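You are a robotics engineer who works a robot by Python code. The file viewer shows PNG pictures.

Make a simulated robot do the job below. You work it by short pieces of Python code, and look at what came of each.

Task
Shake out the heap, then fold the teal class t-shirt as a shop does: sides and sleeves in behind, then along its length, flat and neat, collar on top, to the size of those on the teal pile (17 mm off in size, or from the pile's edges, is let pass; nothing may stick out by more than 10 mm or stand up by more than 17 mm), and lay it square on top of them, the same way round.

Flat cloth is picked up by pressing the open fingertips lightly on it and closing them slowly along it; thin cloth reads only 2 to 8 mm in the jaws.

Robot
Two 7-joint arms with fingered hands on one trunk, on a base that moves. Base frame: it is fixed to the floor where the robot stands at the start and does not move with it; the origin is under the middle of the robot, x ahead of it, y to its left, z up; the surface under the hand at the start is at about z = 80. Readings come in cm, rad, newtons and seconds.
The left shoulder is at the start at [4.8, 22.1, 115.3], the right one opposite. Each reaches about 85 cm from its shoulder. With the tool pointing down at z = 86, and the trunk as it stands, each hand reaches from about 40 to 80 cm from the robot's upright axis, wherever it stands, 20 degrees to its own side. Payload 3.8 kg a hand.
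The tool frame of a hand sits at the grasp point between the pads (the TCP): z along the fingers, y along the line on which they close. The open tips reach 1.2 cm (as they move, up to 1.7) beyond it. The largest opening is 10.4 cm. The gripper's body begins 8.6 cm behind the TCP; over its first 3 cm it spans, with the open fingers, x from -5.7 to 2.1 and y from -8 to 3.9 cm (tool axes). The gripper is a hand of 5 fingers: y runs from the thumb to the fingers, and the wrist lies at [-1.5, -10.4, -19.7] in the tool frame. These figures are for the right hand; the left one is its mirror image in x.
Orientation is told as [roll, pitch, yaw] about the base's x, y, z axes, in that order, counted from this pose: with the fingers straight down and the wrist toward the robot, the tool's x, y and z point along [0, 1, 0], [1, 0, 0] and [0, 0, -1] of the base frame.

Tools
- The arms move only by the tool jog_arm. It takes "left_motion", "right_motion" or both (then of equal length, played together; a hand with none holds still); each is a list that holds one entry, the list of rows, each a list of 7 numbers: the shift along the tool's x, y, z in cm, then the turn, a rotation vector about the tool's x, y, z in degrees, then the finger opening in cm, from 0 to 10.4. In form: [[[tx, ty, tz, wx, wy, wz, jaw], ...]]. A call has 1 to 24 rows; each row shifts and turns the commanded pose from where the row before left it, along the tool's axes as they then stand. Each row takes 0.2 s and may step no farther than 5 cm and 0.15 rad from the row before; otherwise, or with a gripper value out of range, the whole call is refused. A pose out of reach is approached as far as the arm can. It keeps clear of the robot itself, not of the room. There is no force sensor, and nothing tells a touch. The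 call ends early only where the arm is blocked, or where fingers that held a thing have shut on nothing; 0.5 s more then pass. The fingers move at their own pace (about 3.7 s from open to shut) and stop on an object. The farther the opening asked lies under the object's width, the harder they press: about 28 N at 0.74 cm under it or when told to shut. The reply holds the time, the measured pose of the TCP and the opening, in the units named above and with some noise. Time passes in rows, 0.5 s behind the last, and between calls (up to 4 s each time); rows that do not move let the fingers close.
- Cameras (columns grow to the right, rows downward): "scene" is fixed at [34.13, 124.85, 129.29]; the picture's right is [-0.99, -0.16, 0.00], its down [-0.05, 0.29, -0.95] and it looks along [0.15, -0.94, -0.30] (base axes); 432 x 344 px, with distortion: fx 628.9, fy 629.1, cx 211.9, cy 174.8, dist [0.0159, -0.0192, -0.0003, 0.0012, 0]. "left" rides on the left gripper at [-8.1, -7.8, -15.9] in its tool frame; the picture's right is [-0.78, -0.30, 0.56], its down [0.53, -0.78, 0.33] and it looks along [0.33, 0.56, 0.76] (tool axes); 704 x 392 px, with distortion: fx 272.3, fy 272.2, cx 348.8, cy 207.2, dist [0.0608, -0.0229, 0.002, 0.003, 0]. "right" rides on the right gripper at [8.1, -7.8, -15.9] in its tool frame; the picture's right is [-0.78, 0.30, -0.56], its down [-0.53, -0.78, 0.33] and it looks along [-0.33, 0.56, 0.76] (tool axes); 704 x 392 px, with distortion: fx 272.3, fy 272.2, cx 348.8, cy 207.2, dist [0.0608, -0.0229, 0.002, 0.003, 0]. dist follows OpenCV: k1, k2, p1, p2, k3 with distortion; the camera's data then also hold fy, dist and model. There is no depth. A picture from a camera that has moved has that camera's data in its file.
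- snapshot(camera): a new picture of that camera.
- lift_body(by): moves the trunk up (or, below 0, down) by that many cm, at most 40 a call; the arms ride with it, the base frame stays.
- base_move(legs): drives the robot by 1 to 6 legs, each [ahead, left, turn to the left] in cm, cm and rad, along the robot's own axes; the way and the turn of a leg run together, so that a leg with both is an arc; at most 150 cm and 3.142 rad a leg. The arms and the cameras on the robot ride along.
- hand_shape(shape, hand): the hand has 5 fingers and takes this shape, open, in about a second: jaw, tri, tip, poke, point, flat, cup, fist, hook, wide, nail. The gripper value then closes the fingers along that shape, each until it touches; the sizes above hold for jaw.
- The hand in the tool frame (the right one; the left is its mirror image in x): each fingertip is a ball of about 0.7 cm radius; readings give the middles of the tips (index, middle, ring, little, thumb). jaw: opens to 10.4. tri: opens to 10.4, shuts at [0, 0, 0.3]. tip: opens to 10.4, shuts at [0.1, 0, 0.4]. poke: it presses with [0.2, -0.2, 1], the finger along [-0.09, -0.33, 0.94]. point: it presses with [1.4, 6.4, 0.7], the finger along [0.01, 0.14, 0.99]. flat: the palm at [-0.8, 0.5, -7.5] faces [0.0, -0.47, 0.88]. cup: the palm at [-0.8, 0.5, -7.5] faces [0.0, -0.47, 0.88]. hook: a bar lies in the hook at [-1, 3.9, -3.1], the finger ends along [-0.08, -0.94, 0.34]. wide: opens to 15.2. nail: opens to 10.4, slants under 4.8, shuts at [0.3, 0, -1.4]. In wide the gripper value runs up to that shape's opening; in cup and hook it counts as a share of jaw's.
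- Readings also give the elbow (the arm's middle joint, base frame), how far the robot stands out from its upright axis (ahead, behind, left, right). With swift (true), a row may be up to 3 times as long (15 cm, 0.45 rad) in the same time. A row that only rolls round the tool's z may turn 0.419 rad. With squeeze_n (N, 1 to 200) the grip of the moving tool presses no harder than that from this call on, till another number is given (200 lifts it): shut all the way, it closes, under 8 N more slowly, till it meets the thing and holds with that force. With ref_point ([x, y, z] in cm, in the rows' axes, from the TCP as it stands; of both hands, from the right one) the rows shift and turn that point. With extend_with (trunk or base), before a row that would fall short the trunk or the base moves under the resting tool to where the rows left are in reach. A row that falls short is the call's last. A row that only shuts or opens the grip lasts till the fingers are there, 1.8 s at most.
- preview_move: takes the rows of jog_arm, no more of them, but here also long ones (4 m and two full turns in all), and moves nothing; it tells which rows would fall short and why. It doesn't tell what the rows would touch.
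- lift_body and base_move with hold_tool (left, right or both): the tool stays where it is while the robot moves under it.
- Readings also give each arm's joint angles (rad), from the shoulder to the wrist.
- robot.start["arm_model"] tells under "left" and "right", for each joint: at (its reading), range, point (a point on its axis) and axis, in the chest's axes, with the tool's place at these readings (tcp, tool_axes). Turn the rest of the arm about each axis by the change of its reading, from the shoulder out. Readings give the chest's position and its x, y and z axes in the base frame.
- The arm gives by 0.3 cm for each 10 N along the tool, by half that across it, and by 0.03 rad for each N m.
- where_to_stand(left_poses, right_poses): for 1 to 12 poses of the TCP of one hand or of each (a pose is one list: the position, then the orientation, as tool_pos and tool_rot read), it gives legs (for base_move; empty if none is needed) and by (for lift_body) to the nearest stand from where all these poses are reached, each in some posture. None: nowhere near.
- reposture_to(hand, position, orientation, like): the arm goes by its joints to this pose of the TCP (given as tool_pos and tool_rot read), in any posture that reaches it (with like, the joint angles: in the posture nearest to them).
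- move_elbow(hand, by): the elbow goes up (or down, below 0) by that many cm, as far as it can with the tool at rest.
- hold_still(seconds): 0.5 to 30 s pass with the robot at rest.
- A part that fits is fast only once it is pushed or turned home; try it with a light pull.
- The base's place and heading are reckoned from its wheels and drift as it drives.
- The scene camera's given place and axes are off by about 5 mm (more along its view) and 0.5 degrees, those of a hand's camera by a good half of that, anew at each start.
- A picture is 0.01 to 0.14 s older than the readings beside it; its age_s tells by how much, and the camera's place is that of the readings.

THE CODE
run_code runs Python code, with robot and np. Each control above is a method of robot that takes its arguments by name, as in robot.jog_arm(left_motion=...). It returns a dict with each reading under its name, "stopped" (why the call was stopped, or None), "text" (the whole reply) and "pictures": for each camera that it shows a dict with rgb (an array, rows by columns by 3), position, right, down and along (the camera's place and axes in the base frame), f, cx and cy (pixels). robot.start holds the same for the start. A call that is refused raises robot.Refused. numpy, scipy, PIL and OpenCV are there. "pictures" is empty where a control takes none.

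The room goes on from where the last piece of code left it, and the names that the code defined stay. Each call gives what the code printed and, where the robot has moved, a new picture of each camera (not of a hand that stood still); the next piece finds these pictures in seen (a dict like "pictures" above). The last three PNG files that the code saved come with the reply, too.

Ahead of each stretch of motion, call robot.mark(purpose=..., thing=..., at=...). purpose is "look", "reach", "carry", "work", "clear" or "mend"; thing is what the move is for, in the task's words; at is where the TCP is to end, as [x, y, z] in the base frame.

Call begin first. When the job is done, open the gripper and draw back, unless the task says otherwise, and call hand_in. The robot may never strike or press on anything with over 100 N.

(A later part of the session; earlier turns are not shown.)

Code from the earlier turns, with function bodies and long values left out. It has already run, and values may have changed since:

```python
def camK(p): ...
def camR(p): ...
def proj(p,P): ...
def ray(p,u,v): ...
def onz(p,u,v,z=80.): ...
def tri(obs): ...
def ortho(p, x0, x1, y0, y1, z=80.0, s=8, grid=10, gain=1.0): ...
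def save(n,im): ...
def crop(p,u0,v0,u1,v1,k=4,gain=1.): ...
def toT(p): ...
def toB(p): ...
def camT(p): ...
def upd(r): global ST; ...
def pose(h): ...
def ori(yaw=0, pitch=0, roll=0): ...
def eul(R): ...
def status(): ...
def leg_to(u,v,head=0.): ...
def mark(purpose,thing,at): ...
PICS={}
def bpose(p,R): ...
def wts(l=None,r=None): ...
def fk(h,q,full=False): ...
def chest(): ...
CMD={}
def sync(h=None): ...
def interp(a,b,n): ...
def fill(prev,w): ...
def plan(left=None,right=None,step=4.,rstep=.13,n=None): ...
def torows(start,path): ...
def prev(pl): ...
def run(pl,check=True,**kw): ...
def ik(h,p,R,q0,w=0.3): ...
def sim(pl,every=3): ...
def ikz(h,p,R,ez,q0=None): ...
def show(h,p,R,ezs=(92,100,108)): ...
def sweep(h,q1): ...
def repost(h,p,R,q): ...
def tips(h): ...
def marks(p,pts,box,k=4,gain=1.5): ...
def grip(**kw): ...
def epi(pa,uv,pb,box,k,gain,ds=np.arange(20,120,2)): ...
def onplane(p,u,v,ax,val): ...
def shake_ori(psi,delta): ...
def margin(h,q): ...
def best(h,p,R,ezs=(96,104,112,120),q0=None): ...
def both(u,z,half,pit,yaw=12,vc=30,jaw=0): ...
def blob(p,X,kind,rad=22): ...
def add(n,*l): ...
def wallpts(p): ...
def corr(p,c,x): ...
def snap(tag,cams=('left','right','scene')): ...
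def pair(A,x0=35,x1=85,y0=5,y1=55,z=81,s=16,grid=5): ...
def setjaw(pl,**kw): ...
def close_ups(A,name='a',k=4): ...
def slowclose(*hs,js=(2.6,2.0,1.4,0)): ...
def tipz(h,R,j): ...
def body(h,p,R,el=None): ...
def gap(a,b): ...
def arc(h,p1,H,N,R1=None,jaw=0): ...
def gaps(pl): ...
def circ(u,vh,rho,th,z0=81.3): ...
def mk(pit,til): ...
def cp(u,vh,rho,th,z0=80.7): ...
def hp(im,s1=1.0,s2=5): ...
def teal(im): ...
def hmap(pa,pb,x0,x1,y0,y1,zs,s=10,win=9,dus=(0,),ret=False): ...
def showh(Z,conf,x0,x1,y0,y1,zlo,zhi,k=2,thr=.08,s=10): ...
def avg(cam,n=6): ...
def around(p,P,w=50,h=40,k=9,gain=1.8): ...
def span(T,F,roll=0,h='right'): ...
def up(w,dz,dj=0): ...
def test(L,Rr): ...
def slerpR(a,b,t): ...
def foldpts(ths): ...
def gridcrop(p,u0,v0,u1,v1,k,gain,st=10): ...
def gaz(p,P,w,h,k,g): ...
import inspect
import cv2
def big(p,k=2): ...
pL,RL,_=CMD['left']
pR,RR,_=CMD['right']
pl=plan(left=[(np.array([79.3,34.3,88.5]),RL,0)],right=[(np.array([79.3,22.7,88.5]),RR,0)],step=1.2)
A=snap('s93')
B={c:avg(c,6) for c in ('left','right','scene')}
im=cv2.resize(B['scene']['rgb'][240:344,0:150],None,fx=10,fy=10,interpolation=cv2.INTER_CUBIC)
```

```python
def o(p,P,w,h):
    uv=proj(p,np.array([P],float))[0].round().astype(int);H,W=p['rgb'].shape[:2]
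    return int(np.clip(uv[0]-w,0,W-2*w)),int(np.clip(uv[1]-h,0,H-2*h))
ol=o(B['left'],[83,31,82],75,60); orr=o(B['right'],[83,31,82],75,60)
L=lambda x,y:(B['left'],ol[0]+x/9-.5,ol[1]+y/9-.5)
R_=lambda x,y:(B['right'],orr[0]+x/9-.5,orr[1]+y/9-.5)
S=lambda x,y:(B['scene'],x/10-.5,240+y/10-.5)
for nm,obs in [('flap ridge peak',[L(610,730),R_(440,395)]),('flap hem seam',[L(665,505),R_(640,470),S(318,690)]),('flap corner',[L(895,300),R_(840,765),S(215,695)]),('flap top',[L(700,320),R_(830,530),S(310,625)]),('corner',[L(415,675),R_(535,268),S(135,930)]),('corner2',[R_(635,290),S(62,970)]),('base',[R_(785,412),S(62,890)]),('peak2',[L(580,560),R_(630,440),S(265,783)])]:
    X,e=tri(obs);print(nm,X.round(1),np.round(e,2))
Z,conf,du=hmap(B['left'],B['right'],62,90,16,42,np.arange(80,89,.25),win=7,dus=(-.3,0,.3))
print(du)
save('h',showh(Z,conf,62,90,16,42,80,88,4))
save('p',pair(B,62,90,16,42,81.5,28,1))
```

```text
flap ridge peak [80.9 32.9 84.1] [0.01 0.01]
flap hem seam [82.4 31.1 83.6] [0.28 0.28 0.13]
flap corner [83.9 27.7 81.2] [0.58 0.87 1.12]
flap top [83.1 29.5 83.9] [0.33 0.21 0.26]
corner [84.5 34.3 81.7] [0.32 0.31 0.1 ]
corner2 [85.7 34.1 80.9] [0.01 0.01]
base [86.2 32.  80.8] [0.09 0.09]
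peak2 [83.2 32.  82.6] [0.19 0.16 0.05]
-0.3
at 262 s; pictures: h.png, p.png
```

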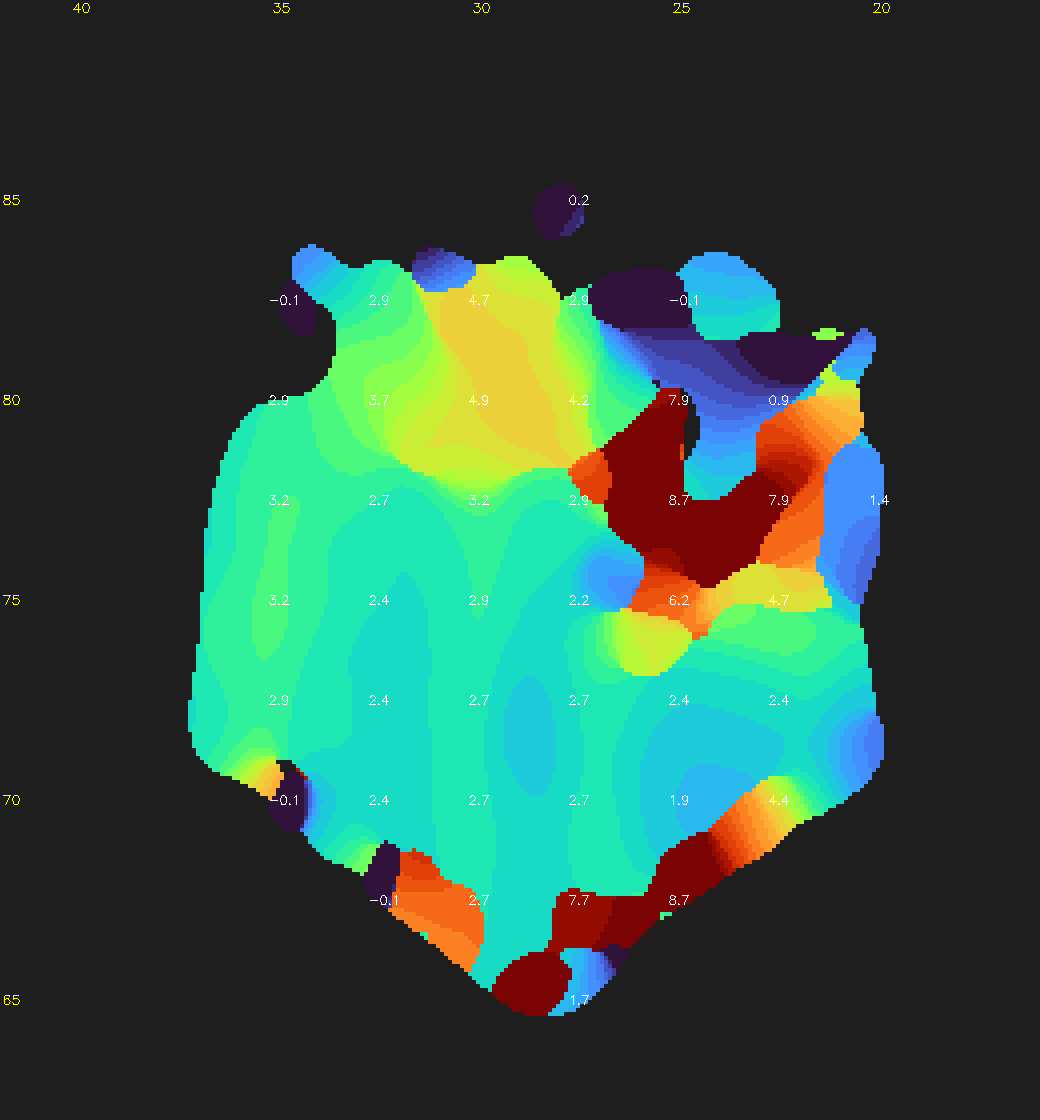

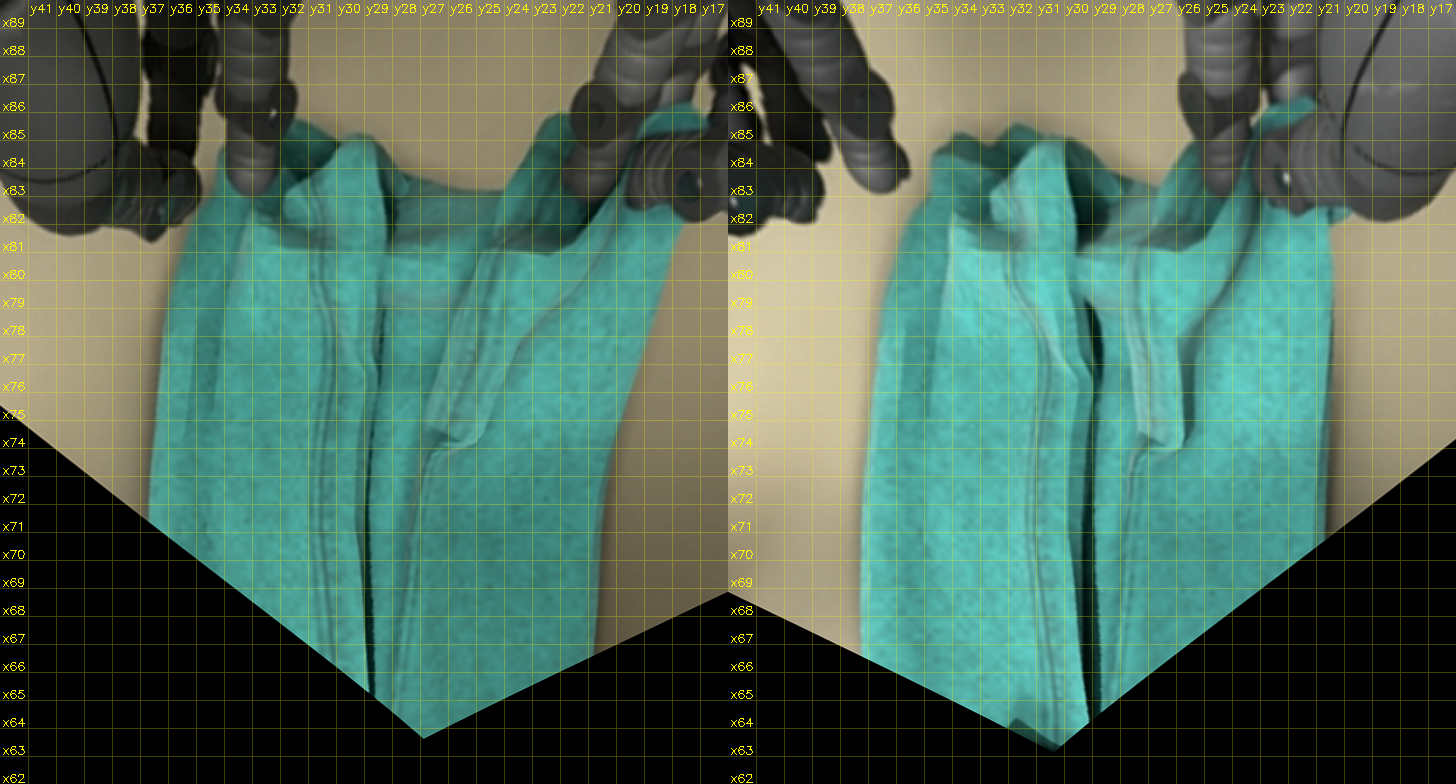

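```python
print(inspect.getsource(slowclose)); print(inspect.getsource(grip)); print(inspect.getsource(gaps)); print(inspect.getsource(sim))
for roll in (0,-4,-8):
    G=(np.array([82.0,33.4,80.95]),ori(-22,-4,roll),3.2)
    pl=plan(left=[(np.array([81.6,33.6,86.0]),G[1],3.2),G],right=[CMD['right'],CMD['right']],step=[1.5,1.2],n=[5,0])
    print(roll,gaps(pl))
prev(pl)
```

```text
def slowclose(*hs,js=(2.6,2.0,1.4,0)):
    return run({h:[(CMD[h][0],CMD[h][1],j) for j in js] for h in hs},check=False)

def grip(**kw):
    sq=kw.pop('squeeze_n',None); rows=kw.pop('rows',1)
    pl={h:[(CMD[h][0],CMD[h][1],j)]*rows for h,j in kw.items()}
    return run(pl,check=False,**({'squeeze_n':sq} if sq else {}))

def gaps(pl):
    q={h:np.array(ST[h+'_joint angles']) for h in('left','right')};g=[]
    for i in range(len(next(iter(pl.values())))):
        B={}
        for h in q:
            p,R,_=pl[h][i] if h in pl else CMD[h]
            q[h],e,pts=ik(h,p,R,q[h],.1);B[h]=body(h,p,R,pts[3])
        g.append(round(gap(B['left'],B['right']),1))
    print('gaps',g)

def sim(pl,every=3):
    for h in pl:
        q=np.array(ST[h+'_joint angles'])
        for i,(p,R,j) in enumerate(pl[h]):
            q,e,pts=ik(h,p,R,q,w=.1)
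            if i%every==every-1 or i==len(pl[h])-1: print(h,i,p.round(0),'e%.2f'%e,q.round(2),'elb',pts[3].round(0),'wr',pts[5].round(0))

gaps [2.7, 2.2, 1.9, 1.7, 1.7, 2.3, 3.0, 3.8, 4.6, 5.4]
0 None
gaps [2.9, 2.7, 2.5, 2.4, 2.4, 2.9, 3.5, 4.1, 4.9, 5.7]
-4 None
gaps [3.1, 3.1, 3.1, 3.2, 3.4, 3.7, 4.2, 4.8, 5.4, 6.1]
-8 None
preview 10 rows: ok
at 262 s; pictures: scene
```

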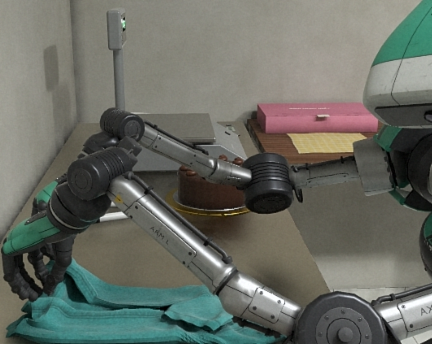

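```python
G=(np.array([82.0,33.5,80.95]),ori(-22,-4,0),3.2)
mark('mend','teal class t-shirt',list(G[0]))
pl=plan(left=[(np.array([81.6,33.7,86.0]),G[1],3.2),(np.array([81.9,33.5,82.5]),G[1],3.2),G],step=[1.2,1.2,.6],n=[5,0,0])
r=run(pl)
print(tips('left').round(2))
A=snap('s94')
close_ups(A,'a')
im=cv2.resize(A['scene']['rgb'][240:344,0:150],None,fx=8,fy=8,interpolation=cv2.INTER_CUBIC)
save('s',np.clip(im*1.5,0,255).astype(np.uint8))
save('r',around(A['right'],np.array([82,33,81.]),w=75,h=60,k=8,gain=1.4))
```

```text
preview 11 rows: ok
left err [ 0.12 -0.01  0.37] 0.2 tips [[-0.64, 2.26, 0.36], [1.1, 2.34, 0.39], [2.76, 2.46, -0.09], [4.17, 2.54, -1.26], [-0.02, -2.32, 0.31]]
left [82.12 33.49 81.32] rpy [  0.1  -4.1 -22. ] open 3.26 elbow [44. 53. 90.] q [1.52, 0.169, -0.709, 1.035, 0.677, -1.243, 0.136]
right [79.3  22.78 88.25] rpy [ 8.  -4.1 21.9] open 0.19 elbow [44.  0. 92.] q [1.59, 0.251, -0.691, 1.159, 0.86, -1.365, 0.23]
base [ 5.6 28. ] 0.003 chest [ 12.2  27.9 100.4] t 264.8 stopped None
[[83.99 32.04 81.12]
 [84.72 33.62 81.1 ]
 [85.42 35.13 81.59]
 [85.95 36.44 82.77]
 [79.99 34.33 80.84]]
at 265 s; pictures: scene, left, a.png, s.png, r.png
```

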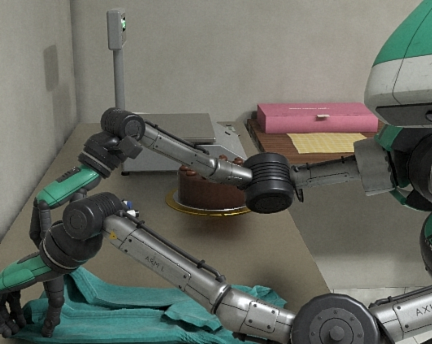

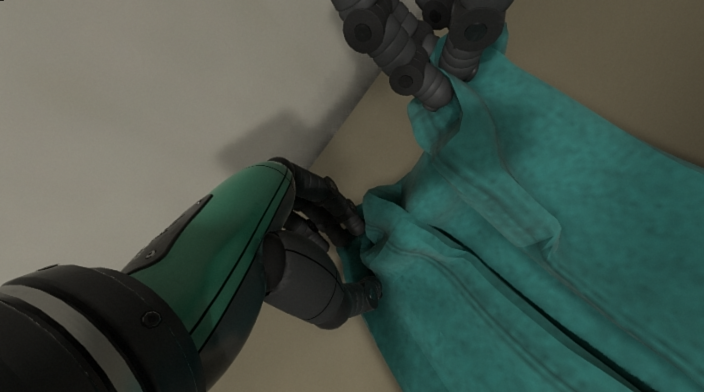

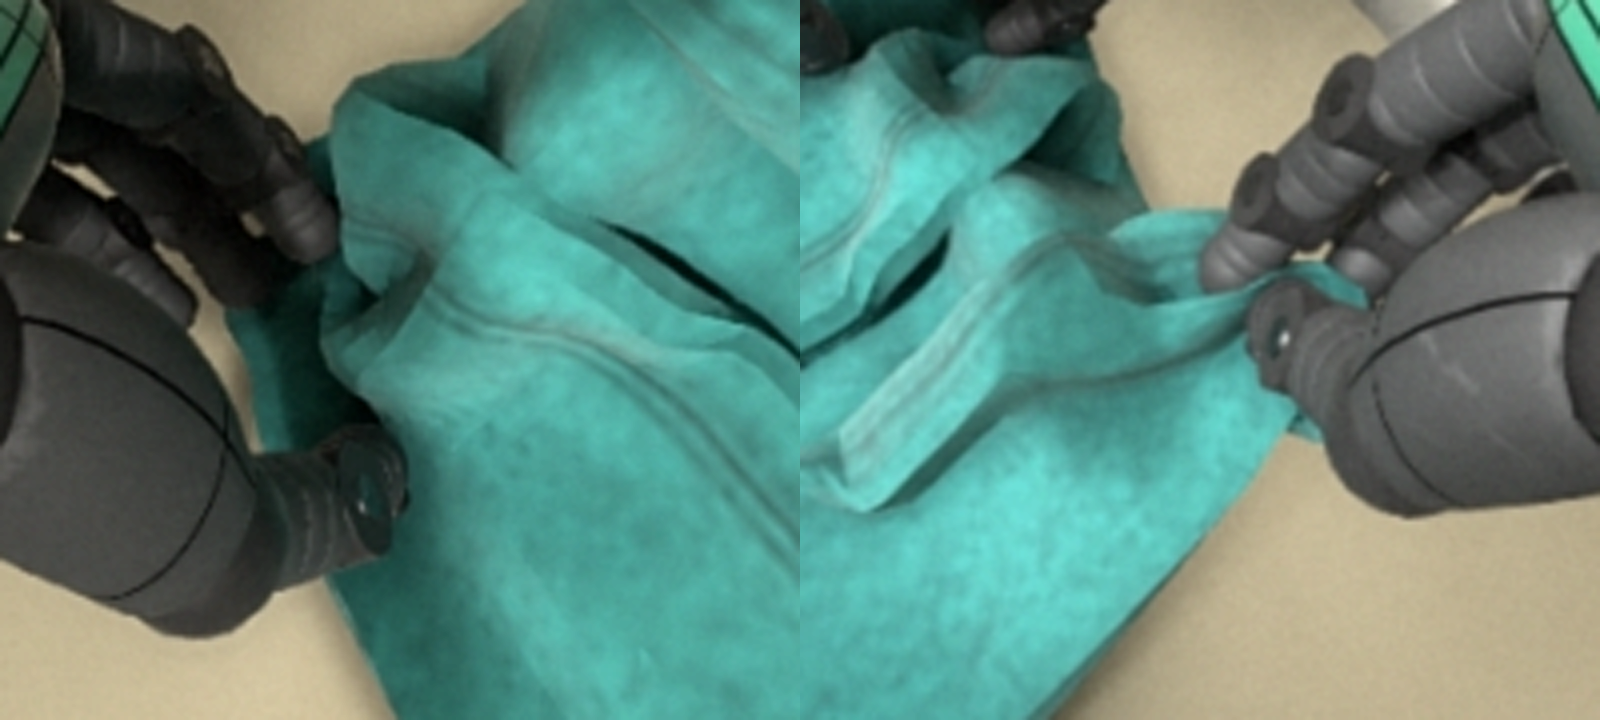

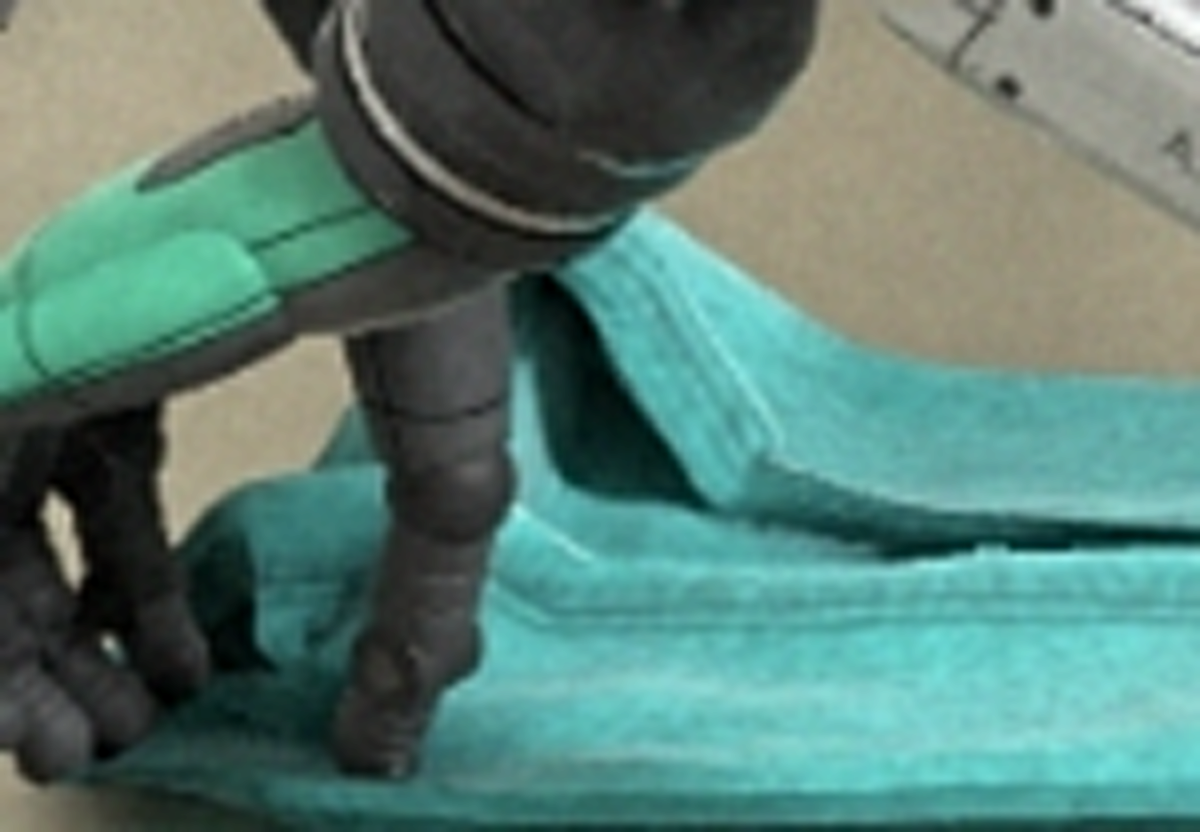

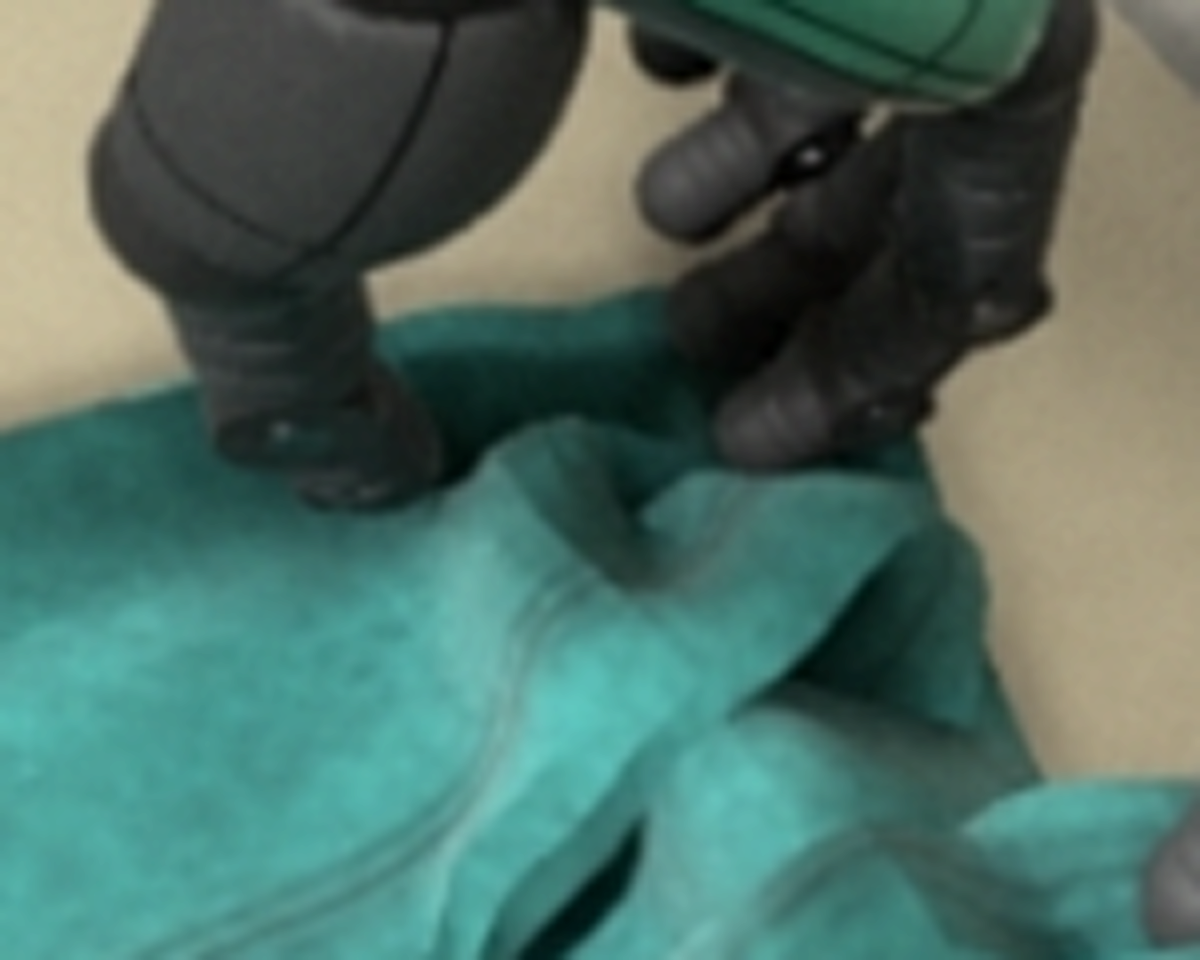

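```python
status()
p=CMD['left'][0]
R1=ori(-22,-1,0)
pl={'left':[(p,ori(-22,-2.5,0),3.2),(p,R1,3.2),(p,R1,2.6),(p,R1,2.0),(p,R1,1.4)]}
r=run(pl,check=False)
print(tips('left').round(2))
A=snap('s95')
im=cv2.resize(A['scene']['rgb'][240:344,0:150],None,fx=8,fy=8,interpolation=cv2.INTER_CUBIC)
save('s',np.clip(im*1.5,0,255).astype(np.uint8))
save('l',around(A['left'],np.array([82,33,81.]),w=75,h=60,k=8,gain=2.4))
save('r',around(A['right'],np.array([82,33,81.]),w=75,h=60,k=8,gain=1.6))
```

```text
left [82.12 33.49 81.32] rpy [  0.1  -4.1 -22. ] open 3.26 elbow [44. 53. 90.] q [1.52, 0.169, -0.709, 1.035, 0.677, -1.243, 0.136]
right [79.3  22.78 88.25] rpy [ 8.  -4.1 21.9] open 0.19 elbow [44.  0. 92.] q [1.59, 0.251, -0.691, 1.159, 0.86, -1.365, 0.23]
base [ 5.6 28. ] 0.003 chest [ 12.2  27.9 100.4] t 264.8 stopped None
left err [ 0.15 -0.05  0.18] 0.5 tips [[-0.55, 1.2, 0.27], [1.08, 1.14, 0.25], [2.84, 0.9, 0.0], [4.28, 1.1, -1.16], [-0.06, -0.55, 0.0]]
left [82.15 33.45 81.13] rpy [  0.2  -1.5 -22.1] open 1.3 elbow [44. 52. 91.] q [1.555, 0.14, -0.712, 0.965, 0.689, -1.267, 0.113]
right [79.35 22.78 88.26] rpy [ 8.  -4.1 21.9] open 0.19 elbow [44.  0. 92.] q [1.59, 0.251, -0.691, 1.161, 0.86, -1.365, 0.23]
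base [ 5.6 28. ] 0.003 chest [ 12.3  27.9 100.4] t 266.8 stopped None
[[83.06 32.49 80.89]
 [83.62 34.02 80.91]
 [84.05 35.74 81.16]
 [84.75 37.01 82.34]
 [81.62 33.6  81.12]]
at 267 s; pictures: scene, left, s.png, l.png, r.png
```

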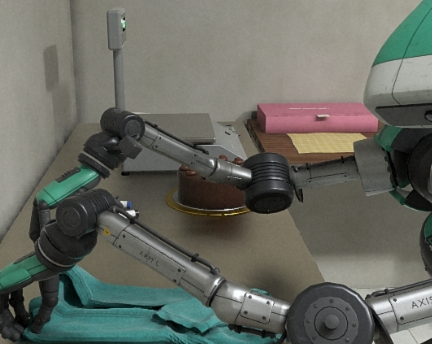

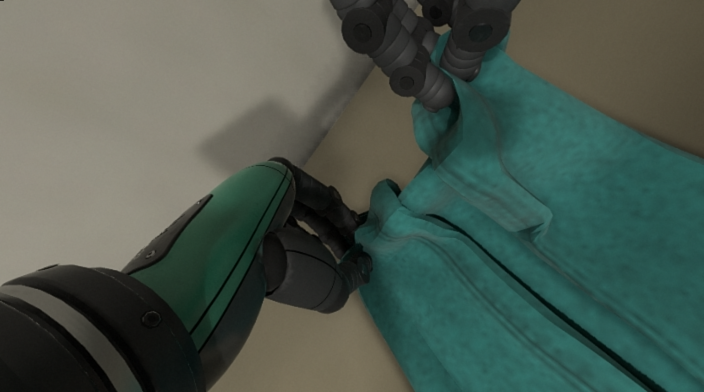

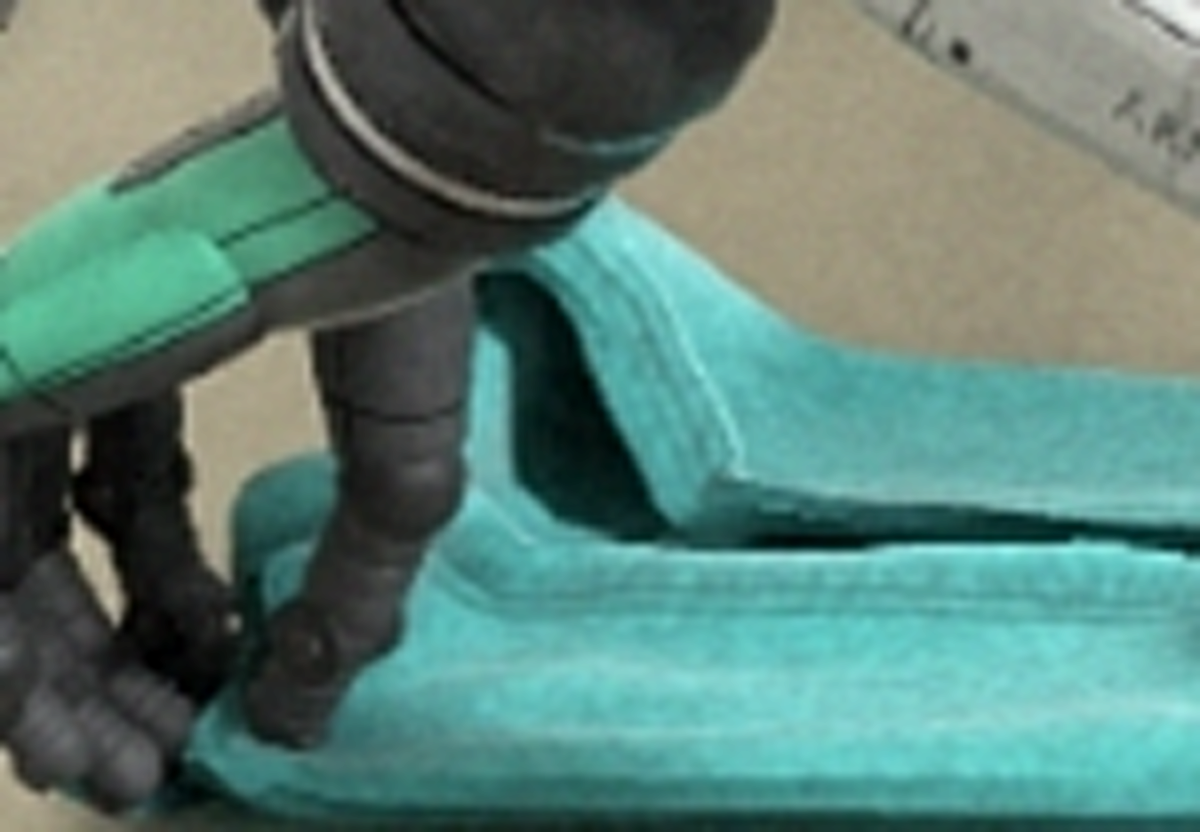

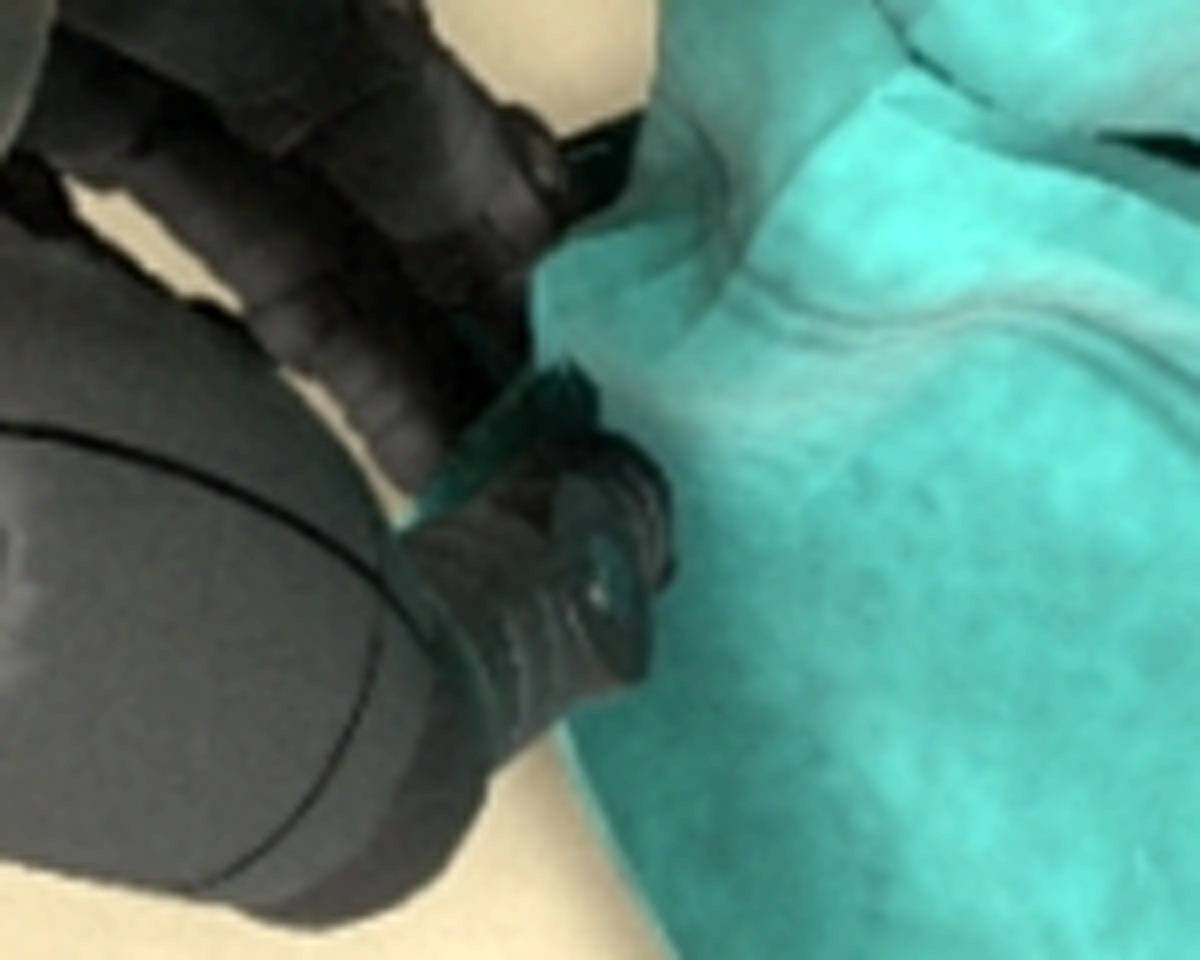

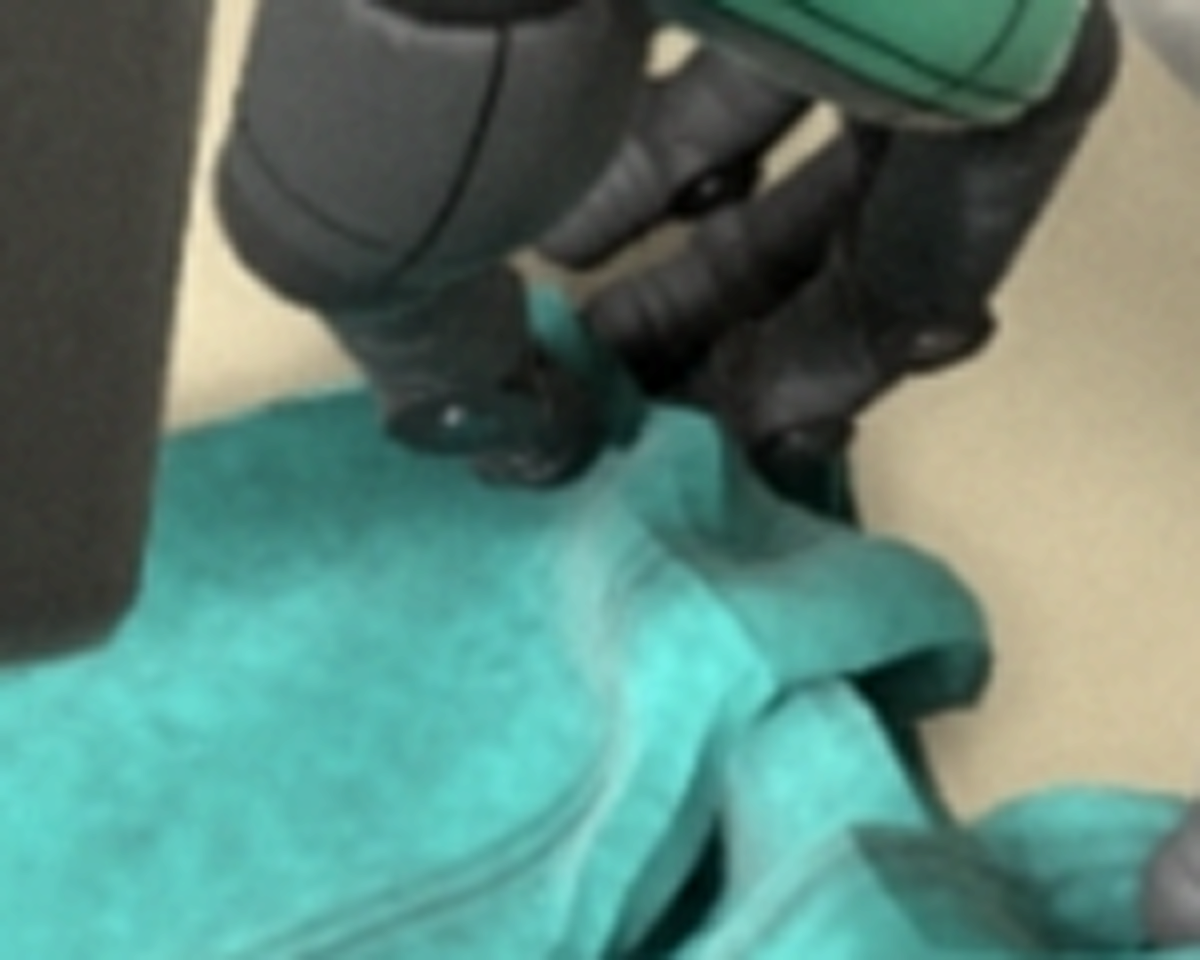

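```python
r=grip(left=0.0)
print(tips('left').round(2))
A=snap('s96')
im=cv2.resize(A['scene']['rgb'][240:344,0:150],None,fx=8,fy=8,interpolation=cv2.INTER_CUBIC)
save('s',np.clip(im*1.5,0,255).astype(np.uint8))
save('l',around(A['left'],np.array([82,33,81.]),w=75,h=60,k=8,gain=2.4))
save('r',around(A['right'],np.array([82,33,81.]),w=75,h=60,k=8,gain=1.6))
```

```text
left err [ 0.19 -0.03  0.17] 0.4 tips [[-1.25, 0.77, 0.22], [1.09, 0.84, 0.29], [2.79, 0.49, -0.01], [4.28, 0.75, -1.22], [-0.09, 0.09, -0.1]]
left [82.19 33.47 81.12] rpy [  0.1  -1.4 -22. ] open 0.48 elbow [44. 52. 91.] q [1.557, 0.138, -0.712, 0.962, 0.689, -1.267, 0.113]
right [79.34 22.8  88.27] rpy [ 8.  -4.1 21.9] open 0.19 elbow [44.  0. 92.] q [1.59, 0.251, -0.691, 1.161, 0.86, -1.365, 0.23]
base [ 5.6 28. ] 0.004 chest [ 12.3  27.9 100.4] t 268.1 stopped None
[[82.44 32.02 80.92]
 [83.38 34.17 80.85]
 [83.69 35.88 81.15]
 [84.46 37.17 82.37]
 [82.24 33.36 81.22]]
at 268 s; pictures: scene, left, s.png, l.png, r.png
```

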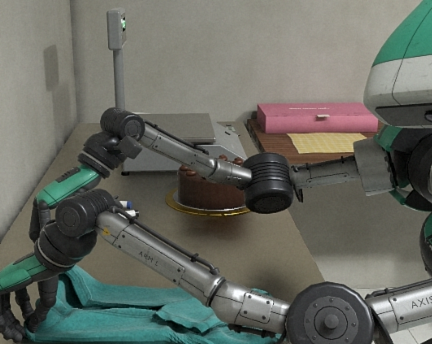

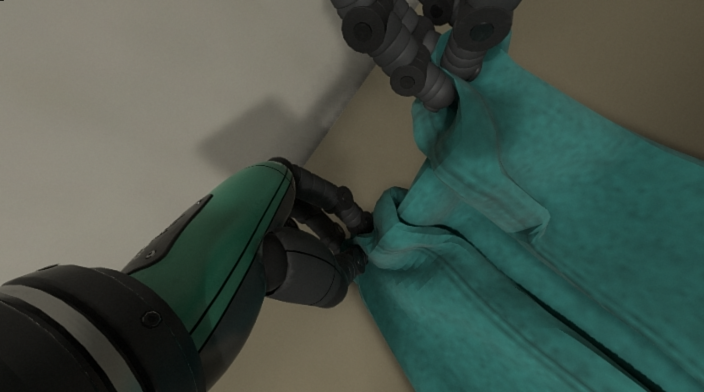

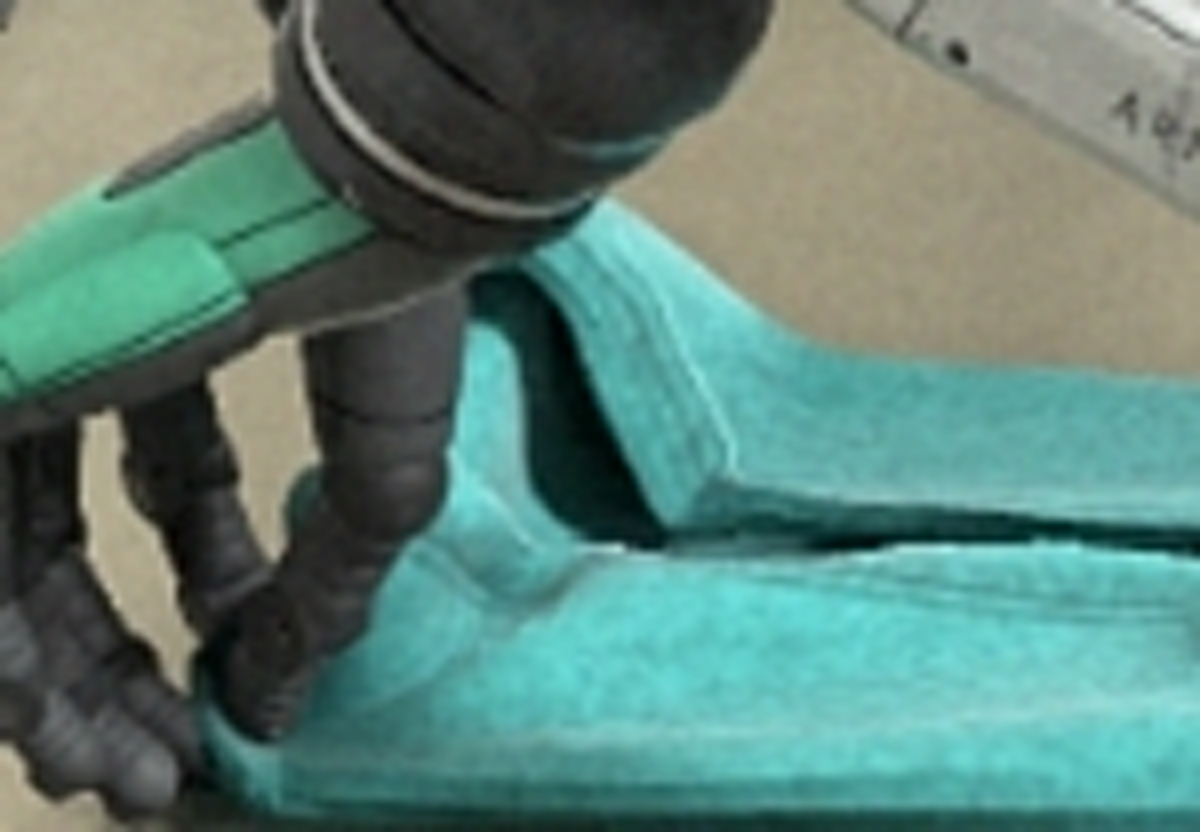

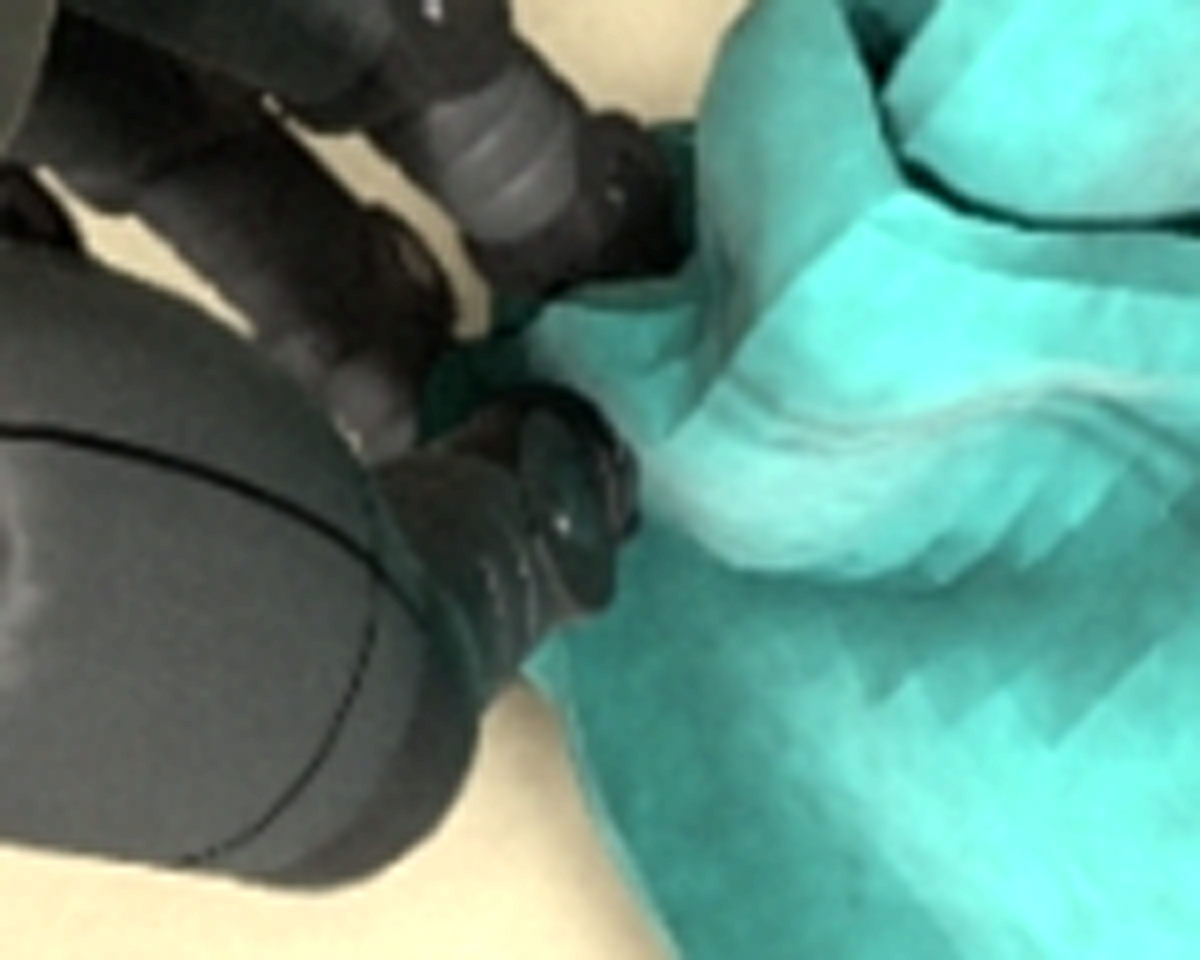

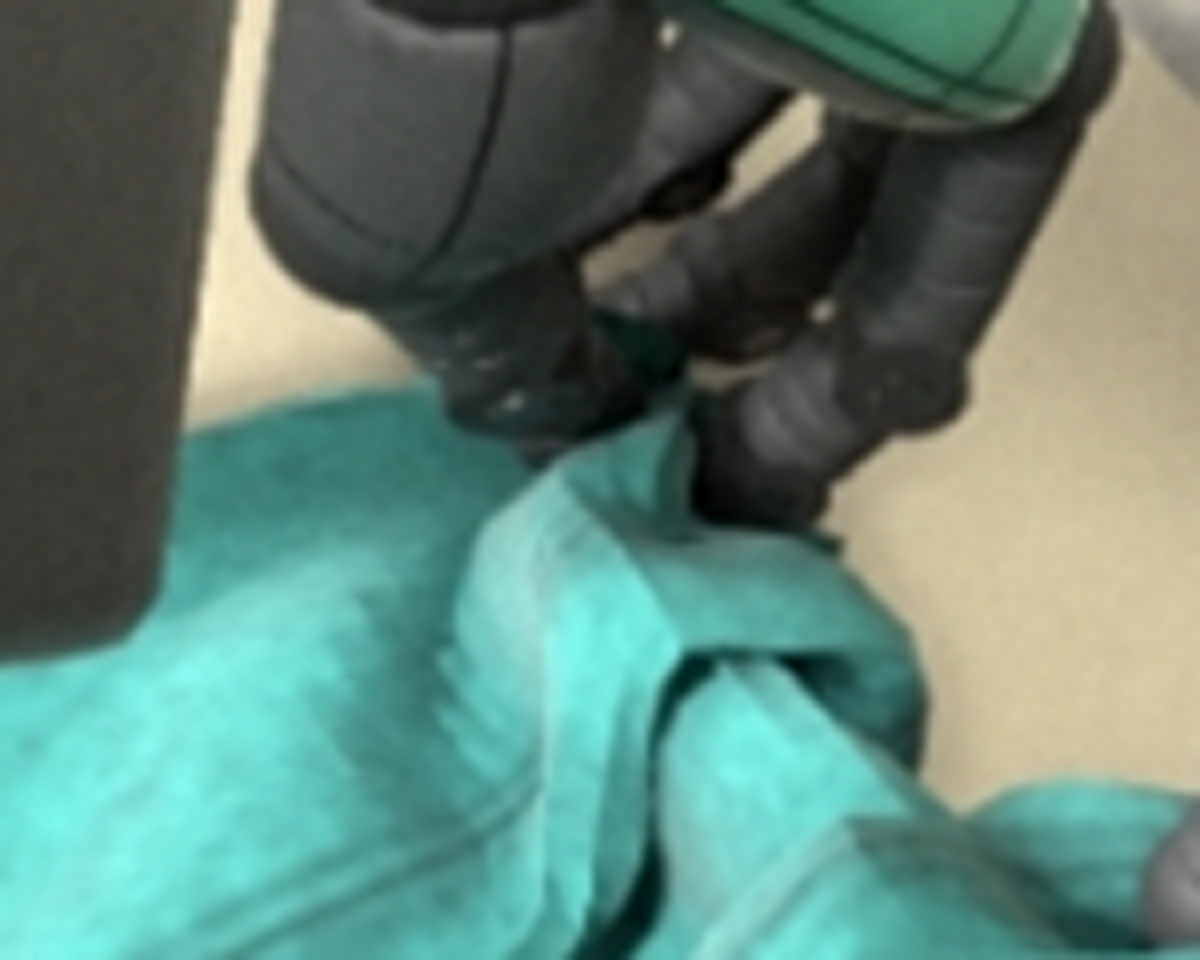

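```python
mark('work','teal class t-shirt',[79.3,34.3,88.5])
pl=plan(left=[(np.array([81.7,33.6,83.0]),ori(-22,-2,-1),0),(np.array([79.3,34.3,88.5]),ori(-22,-4,-8),0)],step=[.7,1.2])
gaps(pl)
r=run(pl)
A=snap('s97')
save('l',big(A['left'],2)); save('r',big(A['right'],2)); save('s',big(A['scene'],3))
```

```text
gaps [4.6, 4.1, 3.6, 3.1, 2.8, 2.6, 2.6, 2.9, 3.3]
preview 9 rows: ok
left err [ 0.22 -0.05 -0.24] 0.4 tips [[-1.11, 0.67, 0.29], [1.19, 0.87, 0.29], [2.85, 0.32, 0.04], [4.25, 0.52, -1.2], [0.18, 0.14, -0.11]]
left [79.52 34.25 88.26] rpy [ -7.7  -3.8 -21.9] open 0.22 elbow [44. 55. 92.] q [1.566, 0.23, -0.623, 1.15, 0.815, -1.395, 0.183]
right [79.4  22.79 88.21] rpy [ 8.1 -4.  21.9] open 0.19 elbow [44.  0. 92.] q [1.588, 0.251, -0.691, 1.159, 0.86, -1.363, 0.229]
base [ 5.6 28. ] 0.003 chest [ 12.3  27.9 100.5] t 270.7 stopped None
at 271 s; pictures: scene, left, l.png, r.png, s.png
```

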